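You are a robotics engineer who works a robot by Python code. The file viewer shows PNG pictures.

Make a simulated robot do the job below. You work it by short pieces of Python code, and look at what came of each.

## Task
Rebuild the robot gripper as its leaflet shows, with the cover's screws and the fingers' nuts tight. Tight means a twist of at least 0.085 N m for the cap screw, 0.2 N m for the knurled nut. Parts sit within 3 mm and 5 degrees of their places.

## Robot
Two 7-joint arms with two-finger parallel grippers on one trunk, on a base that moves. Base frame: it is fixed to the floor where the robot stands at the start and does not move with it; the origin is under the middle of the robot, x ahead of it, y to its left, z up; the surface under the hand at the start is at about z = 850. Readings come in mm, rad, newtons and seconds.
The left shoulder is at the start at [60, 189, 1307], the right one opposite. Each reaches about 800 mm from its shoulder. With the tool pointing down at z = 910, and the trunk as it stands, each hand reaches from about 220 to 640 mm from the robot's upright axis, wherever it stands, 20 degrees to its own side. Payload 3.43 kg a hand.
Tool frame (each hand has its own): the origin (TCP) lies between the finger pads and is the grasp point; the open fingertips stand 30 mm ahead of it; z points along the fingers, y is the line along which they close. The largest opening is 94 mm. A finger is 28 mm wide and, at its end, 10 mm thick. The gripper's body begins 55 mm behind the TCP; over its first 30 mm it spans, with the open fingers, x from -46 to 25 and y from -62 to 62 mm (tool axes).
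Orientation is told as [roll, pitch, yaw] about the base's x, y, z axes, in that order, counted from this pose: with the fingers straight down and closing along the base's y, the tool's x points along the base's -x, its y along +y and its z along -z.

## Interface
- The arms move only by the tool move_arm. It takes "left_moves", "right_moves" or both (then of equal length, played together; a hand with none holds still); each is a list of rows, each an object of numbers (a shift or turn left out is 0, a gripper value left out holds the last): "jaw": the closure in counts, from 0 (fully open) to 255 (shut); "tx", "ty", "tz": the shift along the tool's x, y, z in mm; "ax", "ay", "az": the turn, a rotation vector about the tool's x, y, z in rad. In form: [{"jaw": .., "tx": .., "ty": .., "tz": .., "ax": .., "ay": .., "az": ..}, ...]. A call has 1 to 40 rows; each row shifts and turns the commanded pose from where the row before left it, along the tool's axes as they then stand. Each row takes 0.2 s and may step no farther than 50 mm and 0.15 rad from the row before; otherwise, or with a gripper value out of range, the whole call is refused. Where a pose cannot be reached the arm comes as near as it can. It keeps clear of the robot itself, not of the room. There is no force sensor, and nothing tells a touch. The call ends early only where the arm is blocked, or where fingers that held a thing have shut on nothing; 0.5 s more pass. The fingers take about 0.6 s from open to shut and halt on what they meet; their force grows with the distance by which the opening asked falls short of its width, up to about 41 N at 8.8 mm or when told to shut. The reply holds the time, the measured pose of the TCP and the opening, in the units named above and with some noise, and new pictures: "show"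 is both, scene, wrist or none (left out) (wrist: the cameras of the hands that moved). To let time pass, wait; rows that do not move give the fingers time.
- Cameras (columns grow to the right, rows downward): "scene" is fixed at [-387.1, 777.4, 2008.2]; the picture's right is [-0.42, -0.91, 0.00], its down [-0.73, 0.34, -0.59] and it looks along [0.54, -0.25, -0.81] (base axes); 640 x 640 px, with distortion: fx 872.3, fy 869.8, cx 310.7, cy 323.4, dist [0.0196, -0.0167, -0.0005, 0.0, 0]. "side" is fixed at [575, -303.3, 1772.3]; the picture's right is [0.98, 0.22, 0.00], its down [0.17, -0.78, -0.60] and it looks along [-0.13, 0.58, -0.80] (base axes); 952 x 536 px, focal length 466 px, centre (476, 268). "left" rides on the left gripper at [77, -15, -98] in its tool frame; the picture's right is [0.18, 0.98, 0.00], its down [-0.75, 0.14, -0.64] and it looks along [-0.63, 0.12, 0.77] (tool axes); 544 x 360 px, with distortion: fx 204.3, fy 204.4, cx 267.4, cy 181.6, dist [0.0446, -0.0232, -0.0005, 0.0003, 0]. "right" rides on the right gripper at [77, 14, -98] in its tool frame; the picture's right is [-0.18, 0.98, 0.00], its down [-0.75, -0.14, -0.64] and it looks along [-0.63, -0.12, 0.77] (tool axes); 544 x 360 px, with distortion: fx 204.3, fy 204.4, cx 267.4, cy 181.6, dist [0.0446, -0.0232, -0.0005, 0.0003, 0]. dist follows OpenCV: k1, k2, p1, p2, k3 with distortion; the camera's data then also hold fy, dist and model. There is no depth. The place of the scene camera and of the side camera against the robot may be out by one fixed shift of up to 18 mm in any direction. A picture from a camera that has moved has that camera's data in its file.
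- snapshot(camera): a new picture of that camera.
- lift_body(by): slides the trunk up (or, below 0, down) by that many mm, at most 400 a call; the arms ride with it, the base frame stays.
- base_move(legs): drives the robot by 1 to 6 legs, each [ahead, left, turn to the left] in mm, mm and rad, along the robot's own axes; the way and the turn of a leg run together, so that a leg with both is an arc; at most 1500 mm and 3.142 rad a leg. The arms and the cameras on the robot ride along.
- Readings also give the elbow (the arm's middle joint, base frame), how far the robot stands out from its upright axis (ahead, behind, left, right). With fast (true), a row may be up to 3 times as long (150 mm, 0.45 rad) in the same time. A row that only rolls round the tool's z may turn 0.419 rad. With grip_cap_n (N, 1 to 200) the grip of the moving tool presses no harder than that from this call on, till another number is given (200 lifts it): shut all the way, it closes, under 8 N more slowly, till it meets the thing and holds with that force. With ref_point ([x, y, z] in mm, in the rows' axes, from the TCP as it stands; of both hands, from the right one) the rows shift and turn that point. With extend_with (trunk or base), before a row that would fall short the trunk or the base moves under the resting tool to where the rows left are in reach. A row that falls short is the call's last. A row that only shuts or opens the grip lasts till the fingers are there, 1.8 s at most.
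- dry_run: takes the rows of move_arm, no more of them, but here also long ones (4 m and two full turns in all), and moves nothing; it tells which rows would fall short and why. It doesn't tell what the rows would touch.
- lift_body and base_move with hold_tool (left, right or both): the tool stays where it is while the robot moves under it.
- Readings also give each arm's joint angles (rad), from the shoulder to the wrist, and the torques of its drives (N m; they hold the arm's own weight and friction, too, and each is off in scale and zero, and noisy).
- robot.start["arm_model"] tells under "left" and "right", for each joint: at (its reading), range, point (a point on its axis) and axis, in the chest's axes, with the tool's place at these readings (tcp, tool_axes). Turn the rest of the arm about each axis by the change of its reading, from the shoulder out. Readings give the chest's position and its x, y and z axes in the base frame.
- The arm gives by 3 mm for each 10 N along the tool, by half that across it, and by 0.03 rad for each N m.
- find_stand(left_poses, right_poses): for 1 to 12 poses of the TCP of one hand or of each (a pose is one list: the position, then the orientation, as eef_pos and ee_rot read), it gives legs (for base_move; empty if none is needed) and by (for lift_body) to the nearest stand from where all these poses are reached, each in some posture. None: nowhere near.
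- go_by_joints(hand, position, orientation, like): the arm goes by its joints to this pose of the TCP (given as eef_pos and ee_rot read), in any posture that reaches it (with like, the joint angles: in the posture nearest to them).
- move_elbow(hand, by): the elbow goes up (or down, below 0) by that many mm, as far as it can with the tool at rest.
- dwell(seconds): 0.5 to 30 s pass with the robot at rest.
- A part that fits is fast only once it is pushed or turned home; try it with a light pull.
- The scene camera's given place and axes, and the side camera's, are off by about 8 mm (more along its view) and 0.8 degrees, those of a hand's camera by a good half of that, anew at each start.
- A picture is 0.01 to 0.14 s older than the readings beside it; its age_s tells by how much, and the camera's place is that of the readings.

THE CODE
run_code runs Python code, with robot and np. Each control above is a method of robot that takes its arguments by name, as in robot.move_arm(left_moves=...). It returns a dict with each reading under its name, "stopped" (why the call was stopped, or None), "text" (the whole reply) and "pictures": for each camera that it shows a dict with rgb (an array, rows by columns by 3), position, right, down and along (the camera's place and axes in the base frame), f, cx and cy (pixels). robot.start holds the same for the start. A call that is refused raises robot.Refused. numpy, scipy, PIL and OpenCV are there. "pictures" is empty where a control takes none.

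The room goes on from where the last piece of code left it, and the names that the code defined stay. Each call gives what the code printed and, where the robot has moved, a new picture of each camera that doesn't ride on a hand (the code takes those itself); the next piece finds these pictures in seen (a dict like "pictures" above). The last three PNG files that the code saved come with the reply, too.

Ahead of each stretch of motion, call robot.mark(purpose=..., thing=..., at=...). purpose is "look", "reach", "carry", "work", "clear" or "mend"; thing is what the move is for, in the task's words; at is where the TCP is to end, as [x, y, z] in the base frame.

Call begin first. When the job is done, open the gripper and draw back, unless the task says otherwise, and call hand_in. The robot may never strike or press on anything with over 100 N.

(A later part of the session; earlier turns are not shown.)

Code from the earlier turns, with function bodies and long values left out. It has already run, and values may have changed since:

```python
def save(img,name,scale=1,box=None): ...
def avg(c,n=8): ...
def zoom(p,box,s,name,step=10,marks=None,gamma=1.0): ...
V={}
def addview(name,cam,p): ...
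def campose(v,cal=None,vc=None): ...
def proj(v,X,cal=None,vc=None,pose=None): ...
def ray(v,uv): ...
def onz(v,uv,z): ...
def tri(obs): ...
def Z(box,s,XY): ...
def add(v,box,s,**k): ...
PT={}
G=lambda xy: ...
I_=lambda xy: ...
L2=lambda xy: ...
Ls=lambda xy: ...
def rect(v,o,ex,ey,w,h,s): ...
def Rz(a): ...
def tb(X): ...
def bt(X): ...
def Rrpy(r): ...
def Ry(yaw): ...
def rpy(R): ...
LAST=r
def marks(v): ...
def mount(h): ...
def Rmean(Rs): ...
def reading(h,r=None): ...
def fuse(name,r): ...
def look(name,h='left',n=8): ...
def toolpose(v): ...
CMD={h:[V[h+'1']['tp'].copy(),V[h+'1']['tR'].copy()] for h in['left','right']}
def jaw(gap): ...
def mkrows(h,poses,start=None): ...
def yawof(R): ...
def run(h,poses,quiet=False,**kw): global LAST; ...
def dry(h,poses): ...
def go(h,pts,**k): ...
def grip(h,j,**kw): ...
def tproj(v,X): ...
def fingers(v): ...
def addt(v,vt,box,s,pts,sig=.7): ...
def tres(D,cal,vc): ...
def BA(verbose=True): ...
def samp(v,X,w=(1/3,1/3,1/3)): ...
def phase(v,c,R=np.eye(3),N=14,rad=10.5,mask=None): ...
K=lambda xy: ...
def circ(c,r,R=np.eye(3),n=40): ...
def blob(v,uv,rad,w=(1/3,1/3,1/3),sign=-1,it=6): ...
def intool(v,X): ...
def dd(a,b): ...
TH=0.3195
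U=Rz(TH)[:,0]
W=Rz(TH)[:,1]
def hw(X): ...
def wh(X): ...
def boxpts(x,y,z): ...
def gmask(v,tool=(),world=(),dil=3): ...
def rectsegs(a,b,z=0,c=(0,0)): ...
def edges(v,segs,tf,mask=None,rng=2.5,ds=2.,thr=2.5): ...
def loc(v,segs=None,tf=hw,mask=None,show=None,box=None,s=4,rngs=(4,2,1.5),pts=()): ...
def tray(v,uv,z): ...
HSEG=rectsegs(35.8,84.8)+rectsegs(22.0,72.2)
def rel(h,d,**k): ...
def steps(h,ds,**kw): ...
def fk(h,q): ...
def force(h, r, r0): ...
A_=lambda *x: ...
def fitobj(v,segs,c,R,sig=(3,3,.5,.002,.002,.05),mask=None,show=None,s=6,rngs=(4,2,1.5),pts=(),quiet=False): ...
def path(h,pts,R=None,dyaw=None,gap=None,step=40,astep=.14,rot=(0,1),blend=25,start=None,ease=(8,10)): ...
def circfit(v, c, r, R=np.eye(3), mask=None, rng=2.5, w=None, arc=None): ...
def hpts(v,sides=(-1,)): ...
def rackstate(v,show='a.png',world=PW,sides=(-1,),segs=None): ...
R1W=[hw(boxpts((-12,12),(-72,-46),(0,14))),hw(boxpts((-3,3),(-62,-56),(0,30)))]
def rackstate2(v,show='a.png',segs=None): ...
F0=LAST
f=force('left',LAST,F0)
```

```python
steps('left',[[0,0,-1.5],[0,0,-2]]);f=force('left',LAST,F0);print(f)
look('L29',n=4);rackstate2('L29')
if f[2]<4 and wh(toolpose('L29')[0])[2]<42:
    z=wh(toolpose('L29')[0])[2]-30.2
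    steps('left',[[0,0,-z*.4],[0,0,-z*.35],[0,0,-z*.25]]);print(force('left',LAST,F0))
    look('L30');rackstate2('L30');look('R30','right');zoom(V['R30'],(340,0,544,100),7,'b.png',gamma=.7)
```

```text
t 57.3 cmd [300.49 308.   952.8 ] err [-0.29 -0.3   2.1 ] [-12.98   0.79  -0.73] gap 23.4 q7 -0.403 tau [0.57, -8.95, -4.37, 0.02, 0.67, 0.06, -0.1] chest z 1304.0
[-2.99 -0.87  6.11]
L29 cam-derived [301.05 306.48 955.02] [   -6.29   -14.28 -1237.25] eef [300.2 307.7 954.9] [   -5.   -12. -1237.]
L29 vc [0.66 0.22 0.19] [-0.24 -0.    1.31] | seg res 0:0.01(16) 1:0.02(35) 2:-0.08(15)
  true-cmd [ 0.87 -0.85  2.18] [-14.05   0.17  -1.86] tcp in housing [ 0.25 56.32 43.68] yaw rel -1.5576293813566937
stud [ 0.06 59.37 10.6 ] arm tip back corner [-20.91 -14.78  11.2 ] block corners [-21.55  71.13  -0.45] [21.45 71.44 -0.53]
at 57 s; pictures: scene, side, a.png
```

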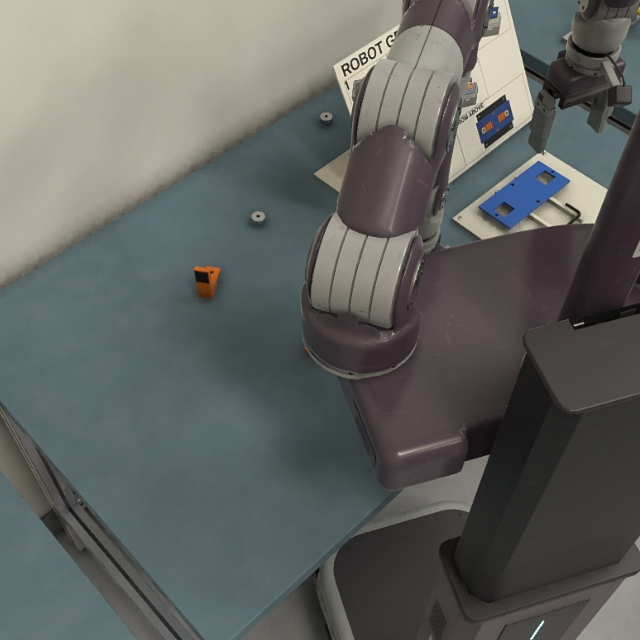

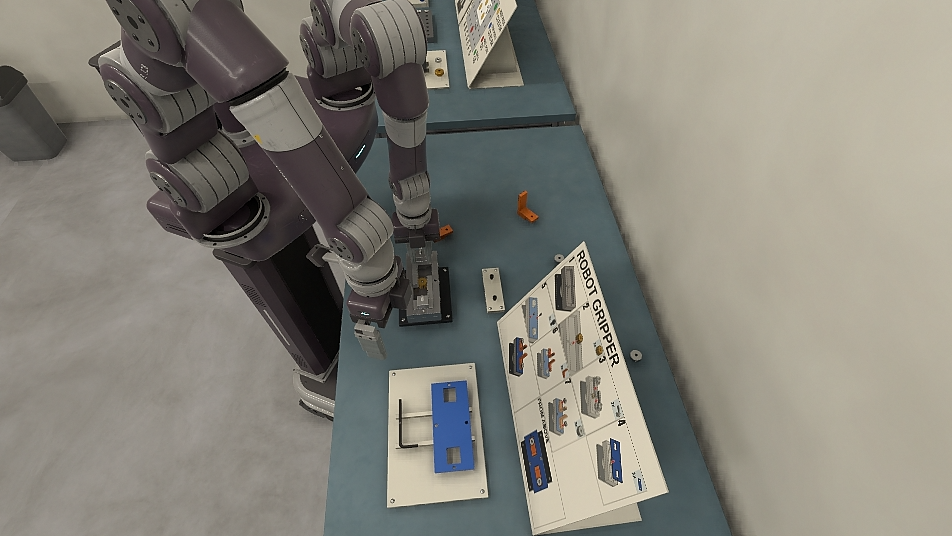

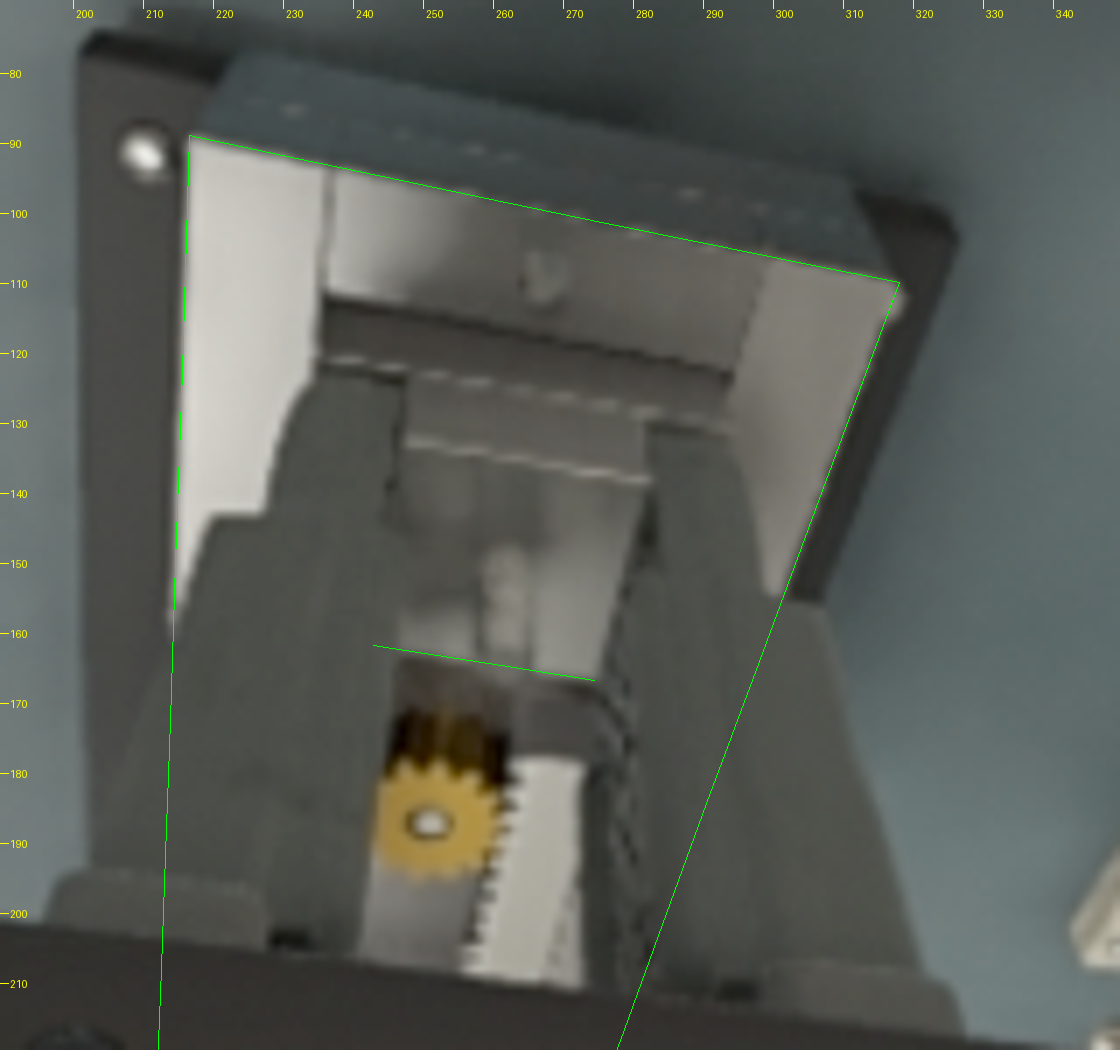

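```python
look('R29','right',n=16)
ims=[]
for v in['R28','R29']:
    m=gmask(v,world=R1W+[hw(boxpts((-22,22),(45,72),(0,60))),hw(boxpts((-22,-9),(-16,72),(0,12)))],dil=2)
    loc(v,segs=HSEG[:5],mask=m,pts=[(hw([29,0,0]),circfit(v,hw([29,0,0]),2.8,w=(1,1,1))[0])])
    for z in(0,11.3):
        a=rect(v,hw([35,25,z]),-W,-U,60,70,10);a=(255*(a/255.)**.8).astype(np.uint8);a=np.clip((a.astype(float)-50)*2,0,255).astype(np.uint8)
        for u in(22,-22): a[int((35-u)*10),::6]=(0,255,0)
        for vv in(15,-15): a[::6,int((25-vv)*10)]=(0,255,0)
        ims.append(a)
save(np.vstack([np.hstack(ims[:2]),np.hstack(ims[2:])]),'a.png')
zoom(V['R29'],(412,0,462,30),28,'b.png',gamma=1)
a=rect('L22',hw([35,25,-.7]),-W,-U,70,70,14);save(np.clip((a.astype(float)-30)*1.8,0,255).astype(np.uint8),'c.png')
```

```text
R29 cam-derived [ 348.53   30.69 1139.41] [0.06 2.45 5.03] eef [ 350.6   30.  1139.4] [-0.  2.  5.]
R28 vc [ 1.22 -2.13  0.61] [ 0.47 -0.05 -0.1 ] | seg res 0:0.26(21) 2:0.03(75) 3:0.03(35) 4:-0.09(27)
  true-cmd [-0.84 -0.89 -1.79] [ 0.96 -0.08  0.56] tcp in housing [ -41.34 -221.42  226.65] yaw rel -0.3147868894960785
R29 vc [ 0.72 -0.84  0.32] [ 0.38  0.05 -0.34] | seg res 0:0.25(21) 2:0.01(74) 3:0.02(35) 4:-0.12(27)
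  true-cmd [-0.71 -0.14 -1.14] [0.29 0.7  1.16] tcp in housing [ -40.98 -220.75  227.29] yaw rel -0.31419541766688147
at 57 s; pictures: a.png, b.png, c.png
```

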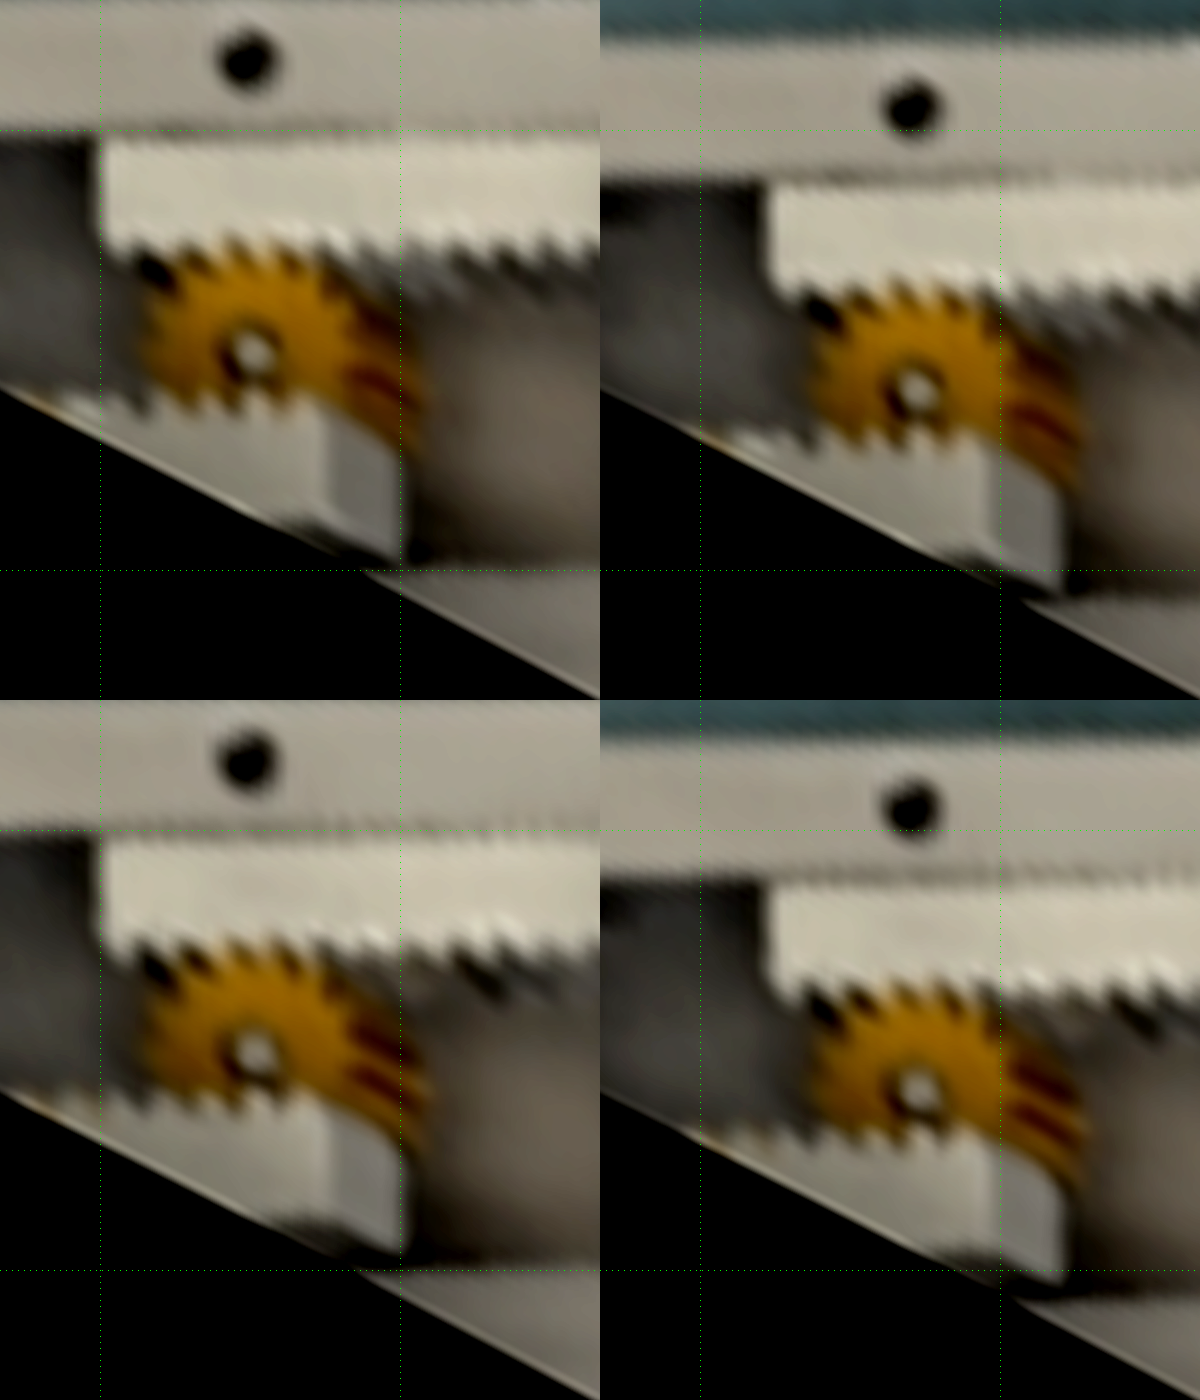

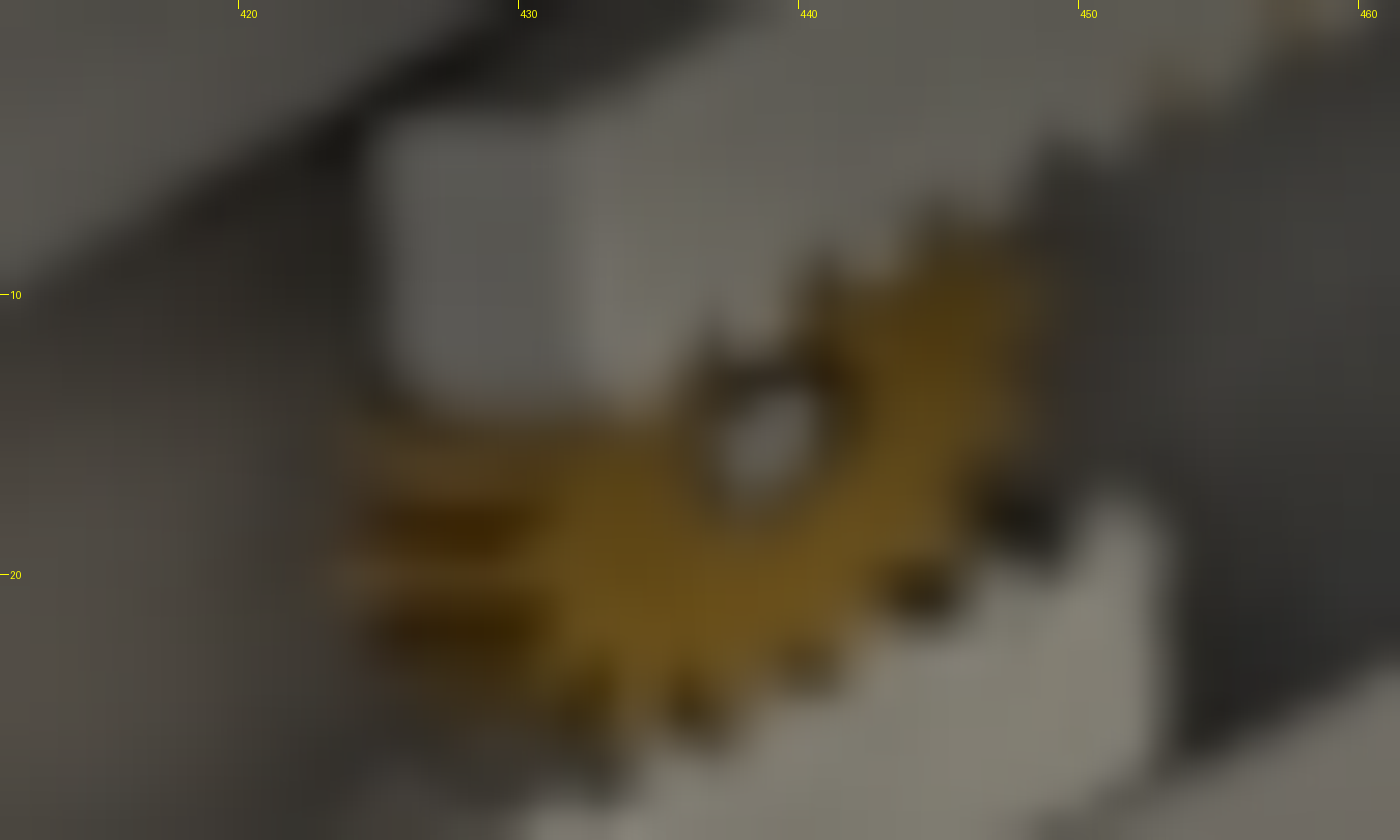

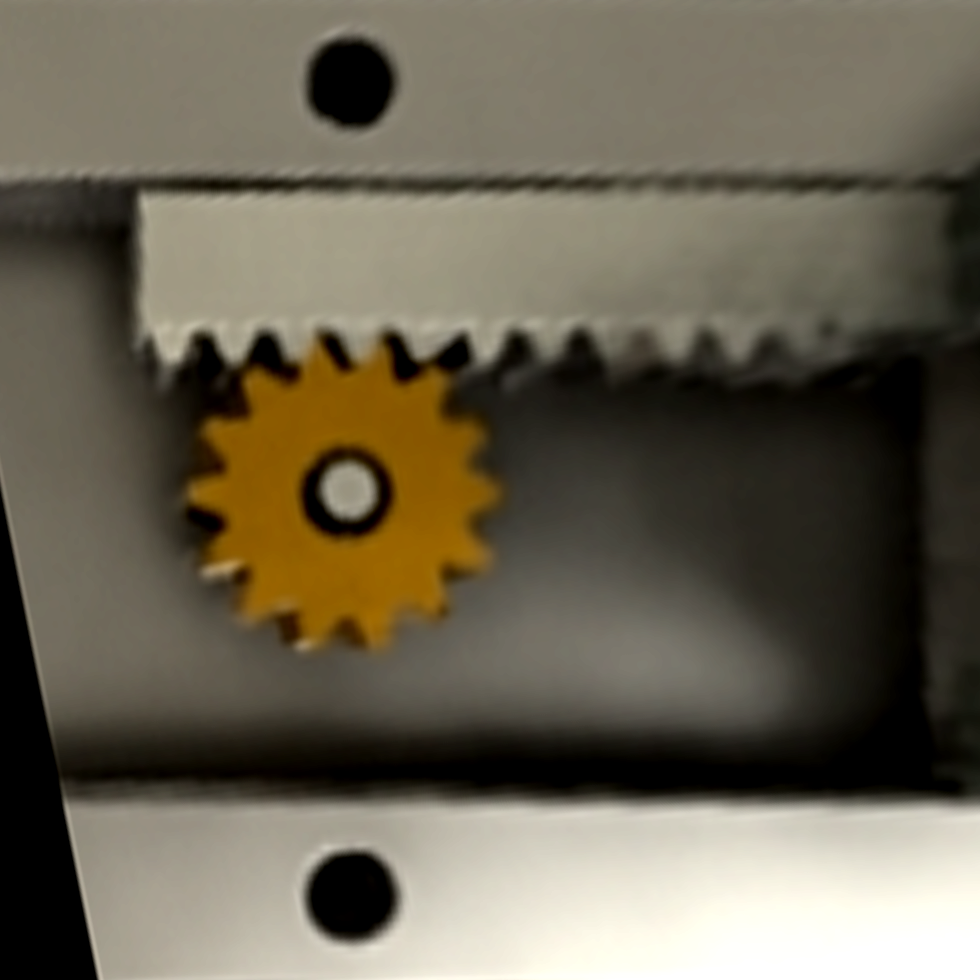

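```python
steps('left',[[0,0,3.9],[-.1,-.7,0,-.014]]);print(force('left',LAST,F0))
look('L30');rackstate2('L30');look('R30','right',n=16)
def tipview(v):
    m=gmask(v,world=R1W+[hw(boxpts((-22,22),(45,72),(0,60))),hw(boxpts((-22,-9),(-16,72),(0,12)))],dil=2)
    loc(v,segs=HSEG[:5],mask=m,pts=[(hw([29,0,0]),circfit(v,hw([29,0,0]),2.8,w=(1,1,1))[0])])
    a=rect(v,hw([35,25,0]),-W,-U,60,70,10);a=(255*(a/255.)**.8).astype(np.uint8);a=np.clip((a.astype(float)-50)*2,0,255).astype(np.uint8)
    for u in(22,-22): a[int((35-u)*10),::6]=(0,255,0)
    for vv in(15,-15): a[::6,int((25-vv)*10)]=(0,255,0)
    save(a,'b.png')
tipview('R30')
```

```text
t 58.0 cmd [300.61 307.3  956.7 ] err [ 1.89  1.   -0.7 ] [1.89 3.8  5.3 ] gap 23.4 q7 -0.452 tau [-0.36, -11.56, -6.29, -0.88, 0.13, -0.32, -0.01] chest z 1303.8
[ 0.84  2.92 -1.35]
L30 cam-derived [301.46 304.26 956.94] [   -3.95     1.35 -1246.08] eef [302.5 308.3 956. ] [   -3.     3. -1245.]
L30 vc [-0.13 -0.39  0.48] [ 0.09 -0.4   0.91] | seg res 0:0.02(16) 1:-0.02(35) 2:0.00(14)
  true-cmd [ 1.21 -1.11 -0.85] [1.17 3.79 3.81] tcp in housing [ 0.4  55.27 44.55] yaw rel -1.565990506044841
stud [ 0.28 58.84 11.53] arm tip back corner [-21.31 -15.14  10.94] block corners [-21.21  70.95   0.63] [21.79 70.9   0.61]
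R30 cam-derived [ 348.81   30.22 1139.39] [0.37 2.63 4.96] eef [ 350.8   29.5 1139.3] [-0.  2.  5.]
R30 vc [ 0.52 -0.76  0.26] [ 0.45  0.12 -0.41] | seg res 0:0.26(21) 2:0.01(74) 3:0.03(35) 4:-0.20(26)
  true-cmd [-0.48 -0.83 -1.11] [0.47 0.86 1.22] tcp in housing [ -40.99 -221.47  227.32] yaw rel -0.31412819873991404
at 58 s; pictures: scene, side, a.png, b.png
```

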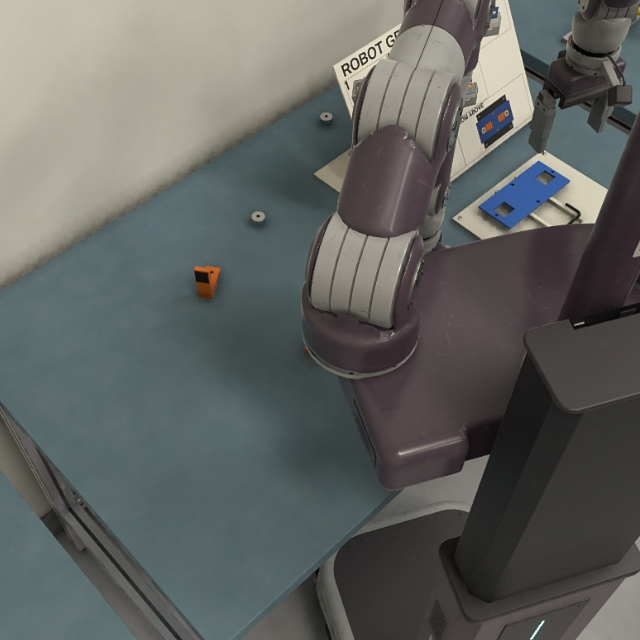

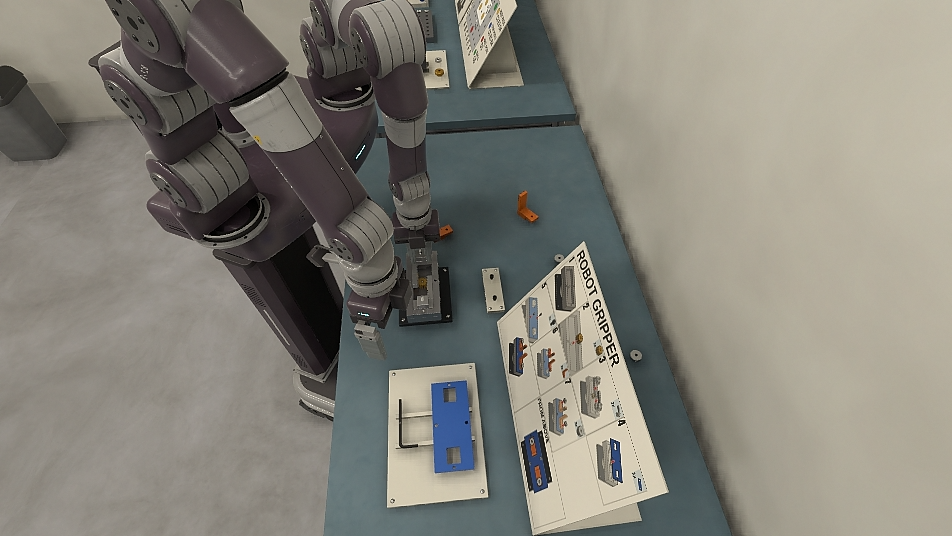

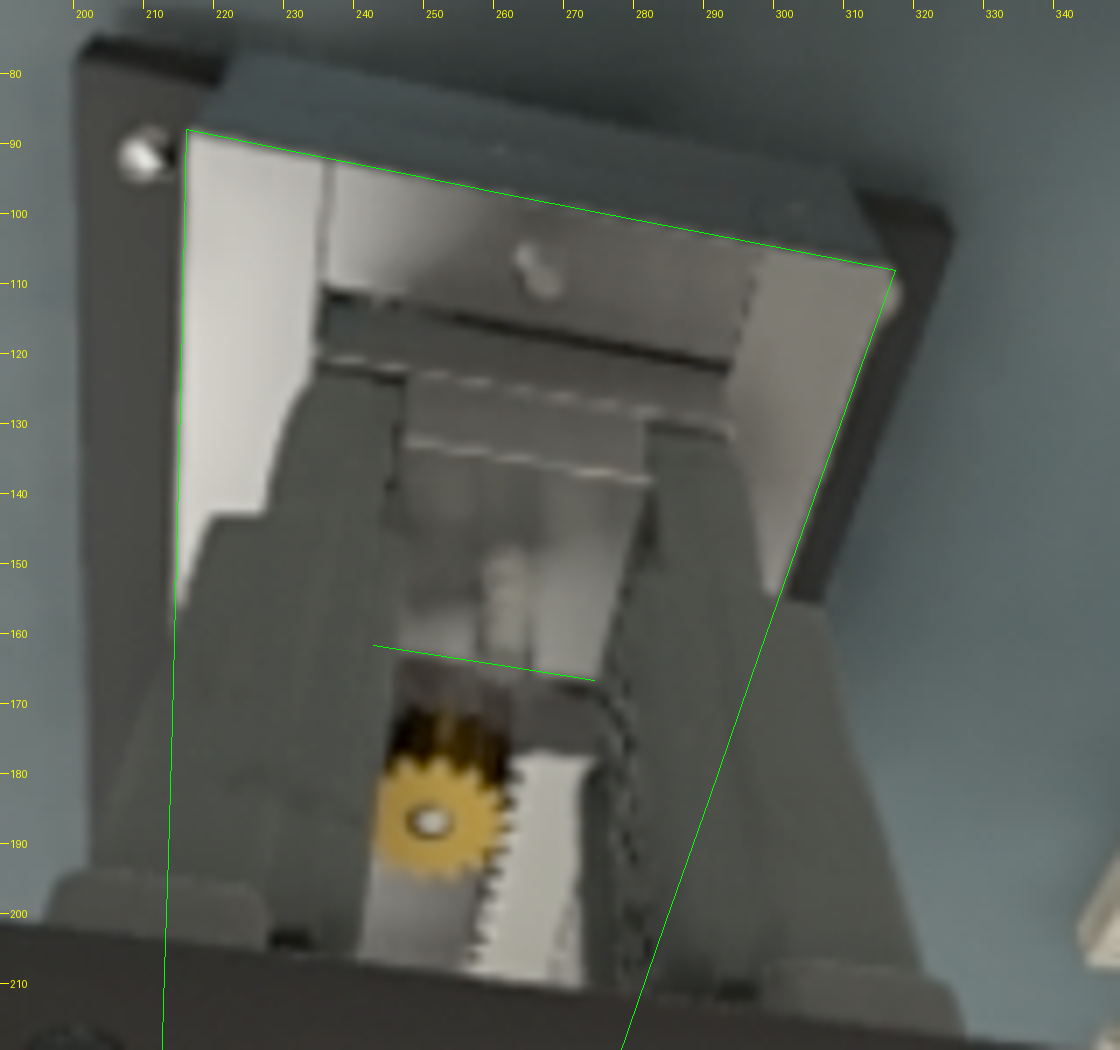

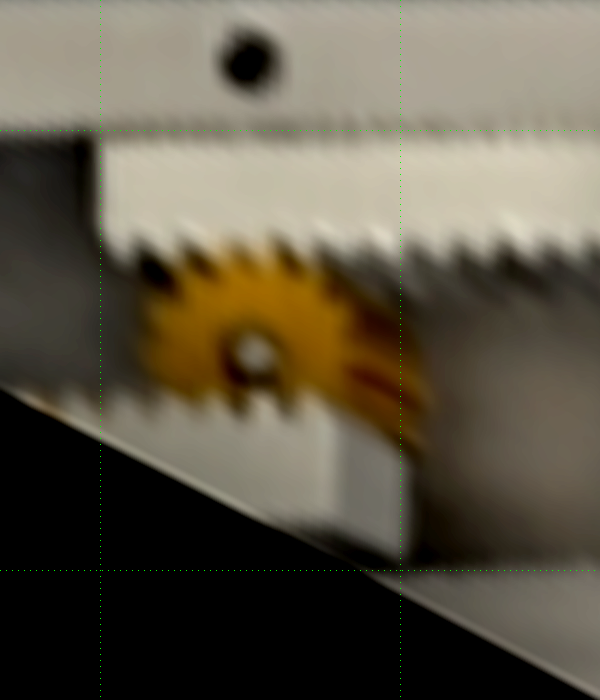

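```python
steps('left',[[-.2,0,-.6,-.005],[0,0,-.4,-.007],[0,0,-1.2],[0,0,-1.6]]);f=force('left',LAST,F0);print(f)
look('L31');rackstate2('L31');look('R31','right',n=16);tipview('R31')
if f[2]<4 and wh(toolpose('L31')[0])[2]<42:
    z=wh(toolpose('L31')[0])[2]-30.4
    steps('left',[[0,0,-z*.4],[0,0,-z*.35],[0,0,-z*.25]]);print(force('left',LAST,F0))
    look('L32');rackstate2('L32');look('R32','right');zoom(V['R32'],(340,0,544,100),7,'b.png',gamma=.7)
```

```text
t 59.2 cmd [300.42 307.24 952.9 ] err [-0.02 -1.44  0.3 ] [-3.16  0.04  3.29] gap 23.4 q7 -0.464 tau [0.23, -11.8, -5.89, -1.03, -0.05, -0.29, 0.02] chest z 1304.4
[-0.28  2.3  -0.62]
L31 cam-derived [302.25 305.2  952.91] [    0.66    -1.34 -1258.06] eef [300.4 305.8 953.2] [   -1.    -3. -1259.]
L31 vc [ 0.37 -0.35  0.66] [ 0.04 -0.    0.75] | seg res 0:0.08(15) 1:-0.07(35) 2:-0.01(16)
  true-cmd [ 1.3  -1.69 -0.58] [-1.85 -0.9   3.19] tcp in housing [ 0.11 54.68 41.02] yaw rel -1.5786062525219076
stud [ 0.14 58.11  7.99] arm tip back corner [-22.38 -15.59   7.65] block corners [-21.15  70.44  -3.04] [21.84 69.85 -2.9 ]
R31 cam-derived [ 349.27   30.2  1140.12] [-0.58  1.18  5.89] eef [ 350.7   29.2 1139.2] [-0.  2.  5.]
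R31 vc [ 0.73 -1.42  0.36] [ 0.62 -0.11  0.16] | seg res 0:0.22(21) 2:0.02(75) 3:0.02(35) 4:-0.03(26)
  true-cmd [-0.72 -0.72 -1.31] [0.22 0.27 1.1 ] tcp in housing [ -41.18 -221.29  227.12] yaw rel -0.31425108790395495
t 60.0 cmd [300.42 307.24 942.28] err [ 0.68 -1.14  1.82] [-2.24 -2.82  5.3 ] gap 23.4 q7 -0.482 tau [-0.19, -10.26, -4.82, 0.16, 0.1, -0.11, -0.1] chest z 1304.6
[1.13 1.28 2.2 ]
L32 cam-derived [301.28 305.11 944.78] [    2.6     -0.57 -1258.5 ] eef [301.1 306.1 944.1] [    2.    -3. -1257.]
L32 vc [ 0.33 -0.43  0.84] [ 0.09 -0.16  1.3 ] | seg res 0:0.02(14) 1:0.04(35) 2:0.10(13)
  true-cmd [ 1.14 -1.66  1.24] [-0.58 -3.32  3.45] tcp in housing [-0.04 54.77 32.21] yaw rel -1.5783528351786602
stud [ 0.08 58.21 -0.82] arm tip back corner [-22.42 -15.49  -1.25] block corners [-21.19  70.54 -11.9 ] [ 21.81  69.96 -11.64]
R32 cam-derived [ 348.82   30.3  1140.26] [-0.59  0.64  5.94] eef [ 349.1   29.6 1139.7] [-0.  2.  5.]
at 60 s; pictures: scene, side, a.png, b.png
```

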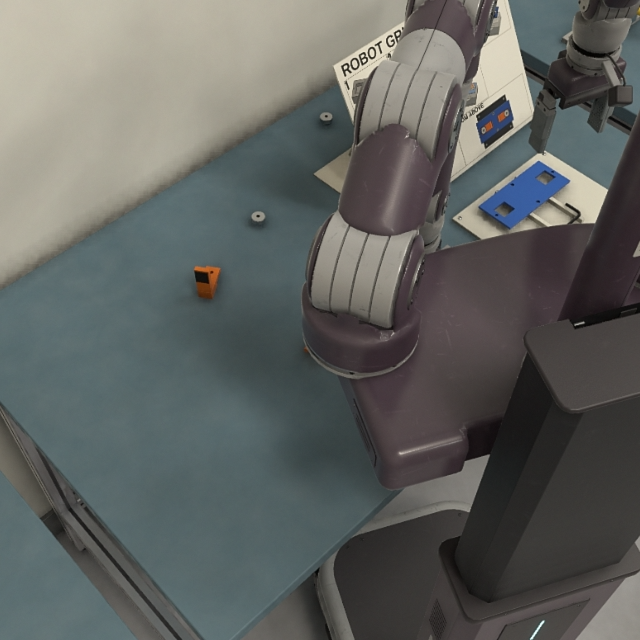

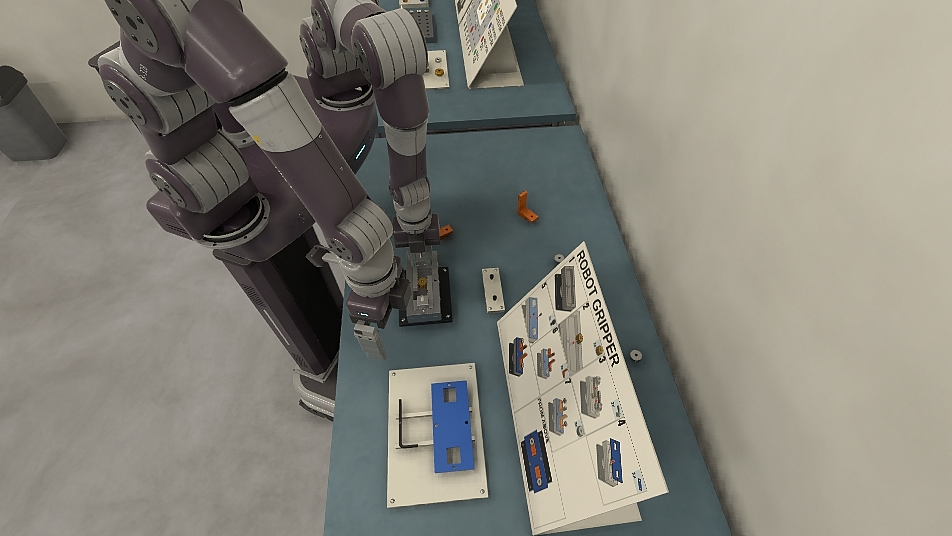

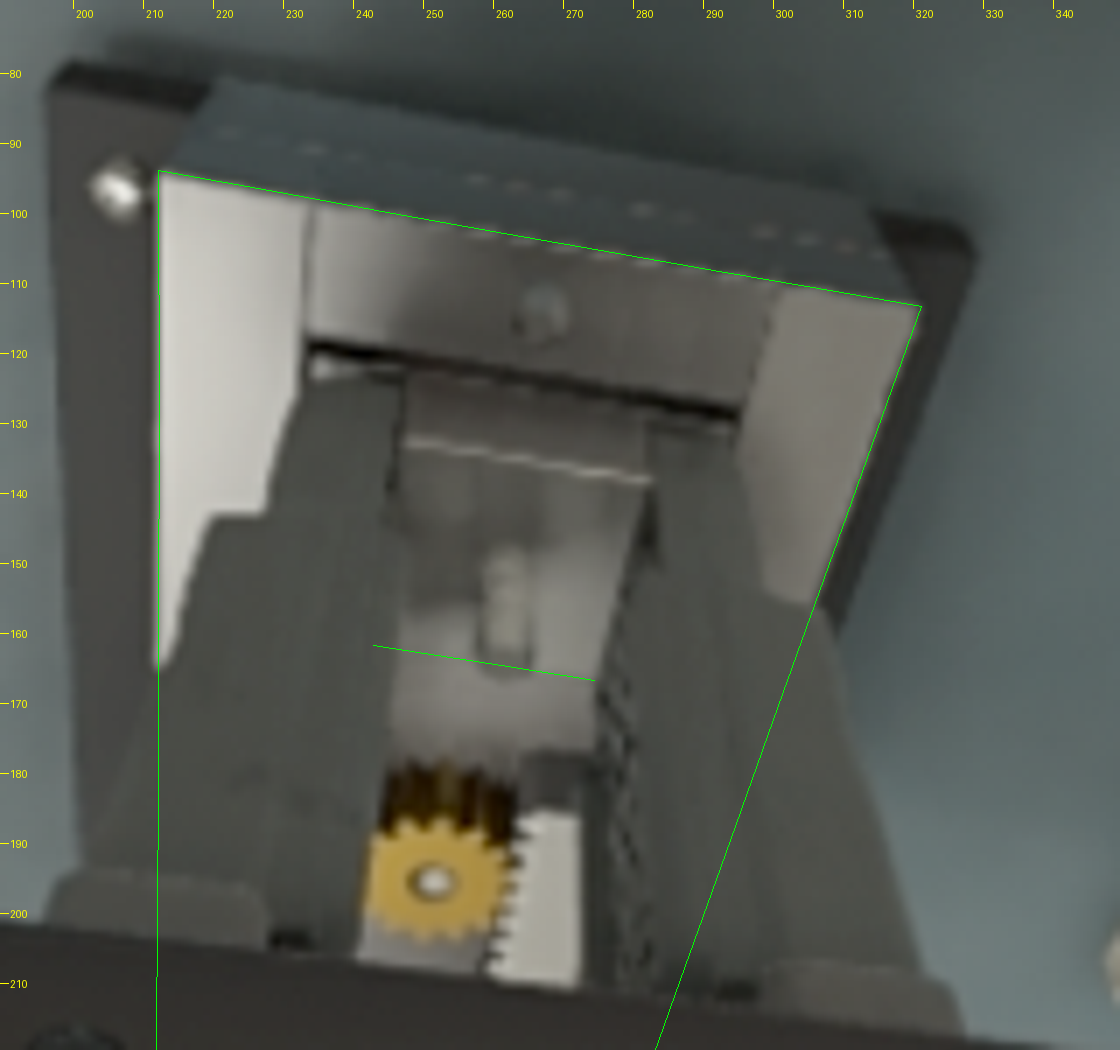

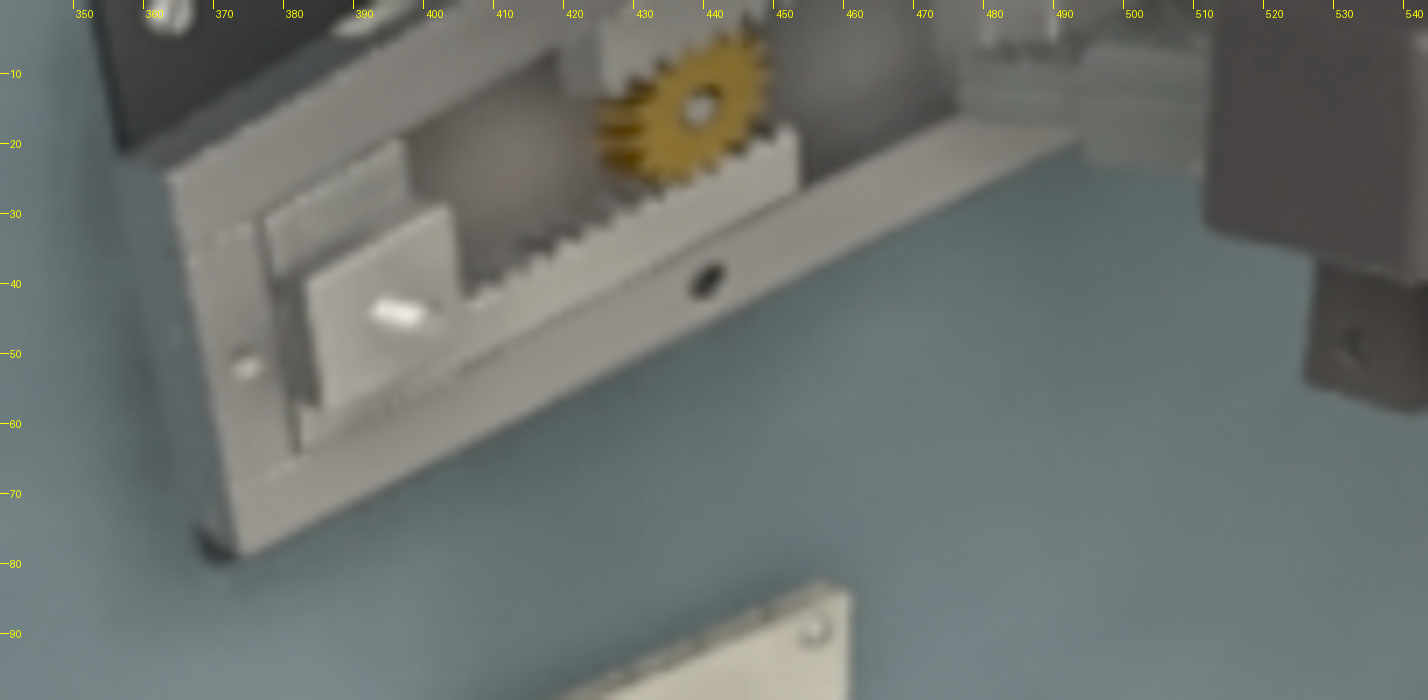

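```python
steps('left',[[0,1.3,.5,.004]])
p,R=CMD['left']
robot.mark(purpose='clear',thing='rack',at=[p[0],p[1],1000])
run('left',[(p+[0,0,1.2],R,jaw(38)),(p+[0,0,1.2],R,jaw(38))])
SC=[tri([('scene0',Z((310,215),8,a)),('side0',Z((380,240),10,b))]) for a,b in[((265,327),(1117,358)),((464,183),(1148,570))]];print(SC,[tb(s) for s in SC])
T=bt([553,195,1020])
robot.mark(purpose='reach',thing='cap screw',at=[SC[0][0],SC[0][1],895])
ps=path('left',[[p[0],p[1],1020],T],R=Ry(TH+np.pi/2),dyaw=TH+np.pi/2-yawof(R),blend=35,rot=(.17,1),astep=.148)
dry('left',ps);run('left',ps)
look('L33');zoom(V['L33'],(180,0,544,230),4,'a.png',gamma=.7,marks=marks('L33'))
```

```text
t 60.3 cmd [300.01 308.48 942.78] err [ 1.09 -2.38  1.32] [-2.24 -2.83  1.3 ] gap 23.4 q7 -0.48 tau [-0.16, -10.78, -3.83, 0.98, -0.06, 0.23, 0.04] chest z 1304.4
t 61.0 cmd [300.01 308.48 943.98] err [ 0.29 -1.48 -0.28] [-0.95 -0.31  1.3 ] gap 38.5 q7 -0.476 tau [0.11, -11.28, -4.36, 0.88, -0.06, 0.0, 0.06] chest z 1304.4
[array([461.16, 332.47, 869.36]), array([480.03, 275.85, 869.  ])] [array([542.25, 170.8 , 869.36]), array([542.38, 111.11, 869.  ])]
every row is in reach
t 66.5 cmd [ 463.77  358.82 1020.  ] err [ 1.53 -0.92 -0.6 ] [ 2.53 -1.26  7.7 ] gap 38.5 q7 2.279 tau [-0.81, -13.18, -7.19, -2.23, -0.09, -0.01, 0.06] chest z 1301.3
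L33 cam-derived [ 463.21  358.28 1019.28] [  -0.01   -1.09 1899.62] eef [ 465.3  357.9 1019.4] [  -2.   -2. 1898.]
at 66 s; pictures: scene, side, a.png
```

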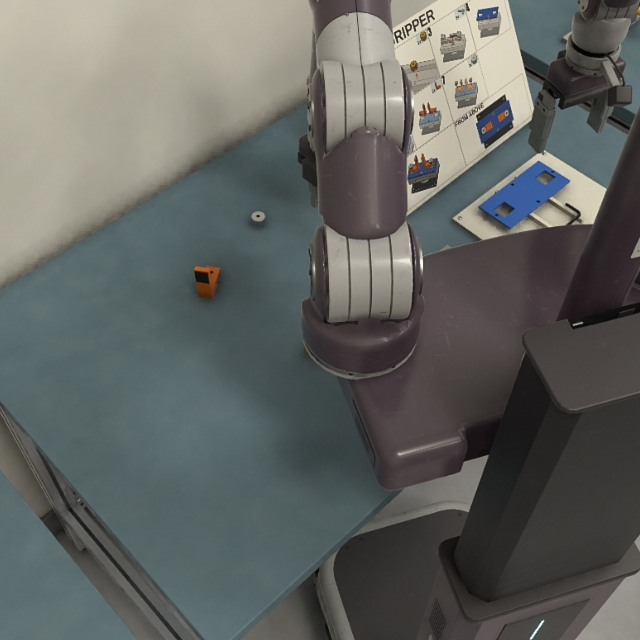

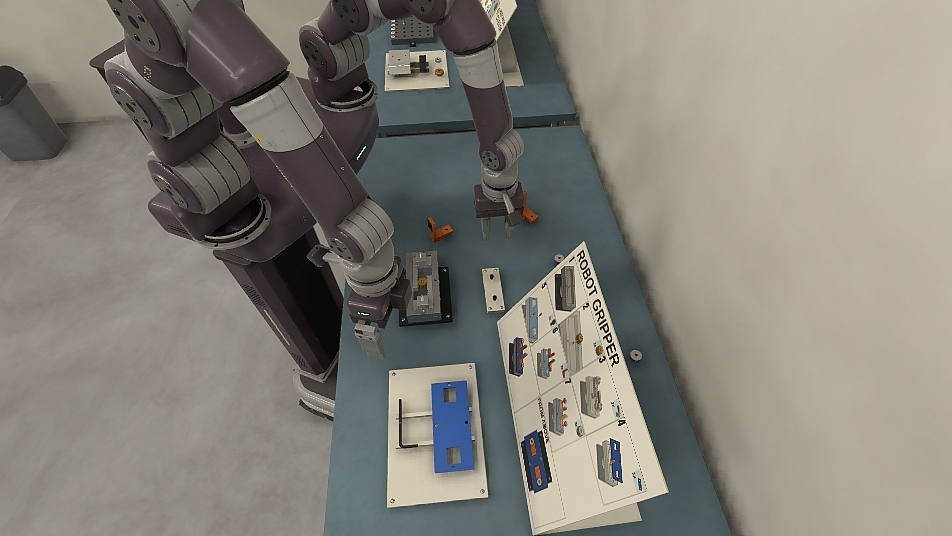

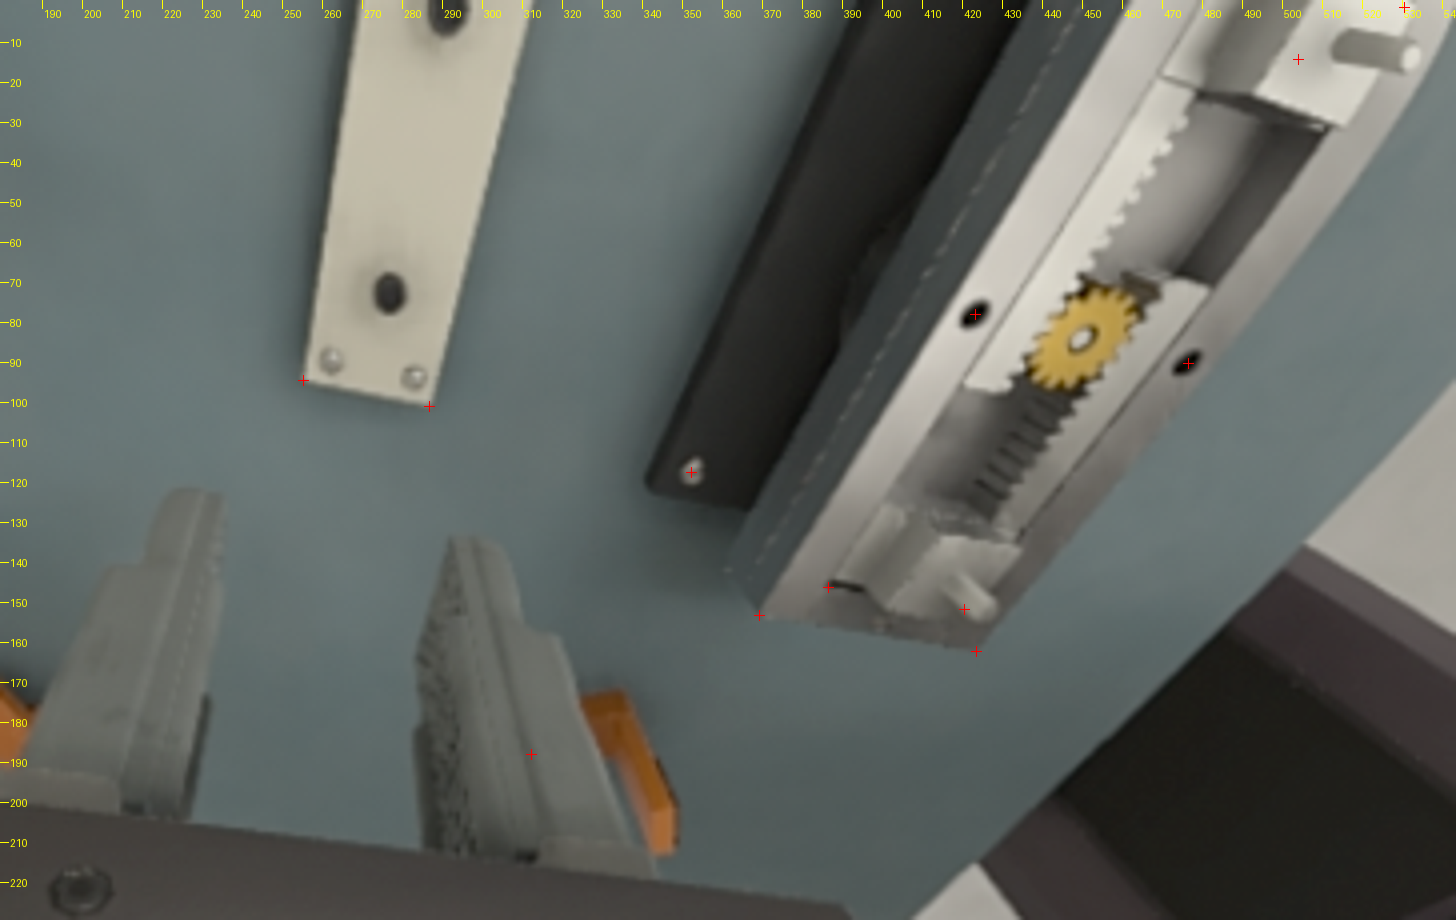

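```python
CC=np.mean([PT['C_'+s] for s in['nl','nr','fl','fr']],0);print(CC)
robot.mark(purpose='reach',thing='cover',at=[CC[0],CC[1],893])
ps=path('right',[[CC[0],CC[1],985],[CC[0],CC[1],925]],R=Ry(TH-np.pi/2),blend=35,rot=(0,.85),gap=88)
dry('right',ps);run('right',ps)
look('R34','right');zoom(V['R34'],(100,0,440,230),4.5,'a.png',gamma=.7,marks=marks('R34')+fingers('R34'))
```

```text
[457.06 -26.11 868.45]
every row is in reach
t 70.1 cmd [457.06 -26.11 925.  ] err [ 0.54 -0.39  1.3 ] [-0.  -0.   5.3] gap 87.9 q7 0.887 tau [-0.21, -18.87, -9.23, -2.3, -0.06, -0.05, 0.01] chest z 1300.7
R34 cam-derived [457.45 -27.29 925.09] [    0.11     0.1  -1246.69] eef [457.6 -26.5 926.3] [    0.     0. -1246.]
at 70 s; pictures: scene, side, a.png
```

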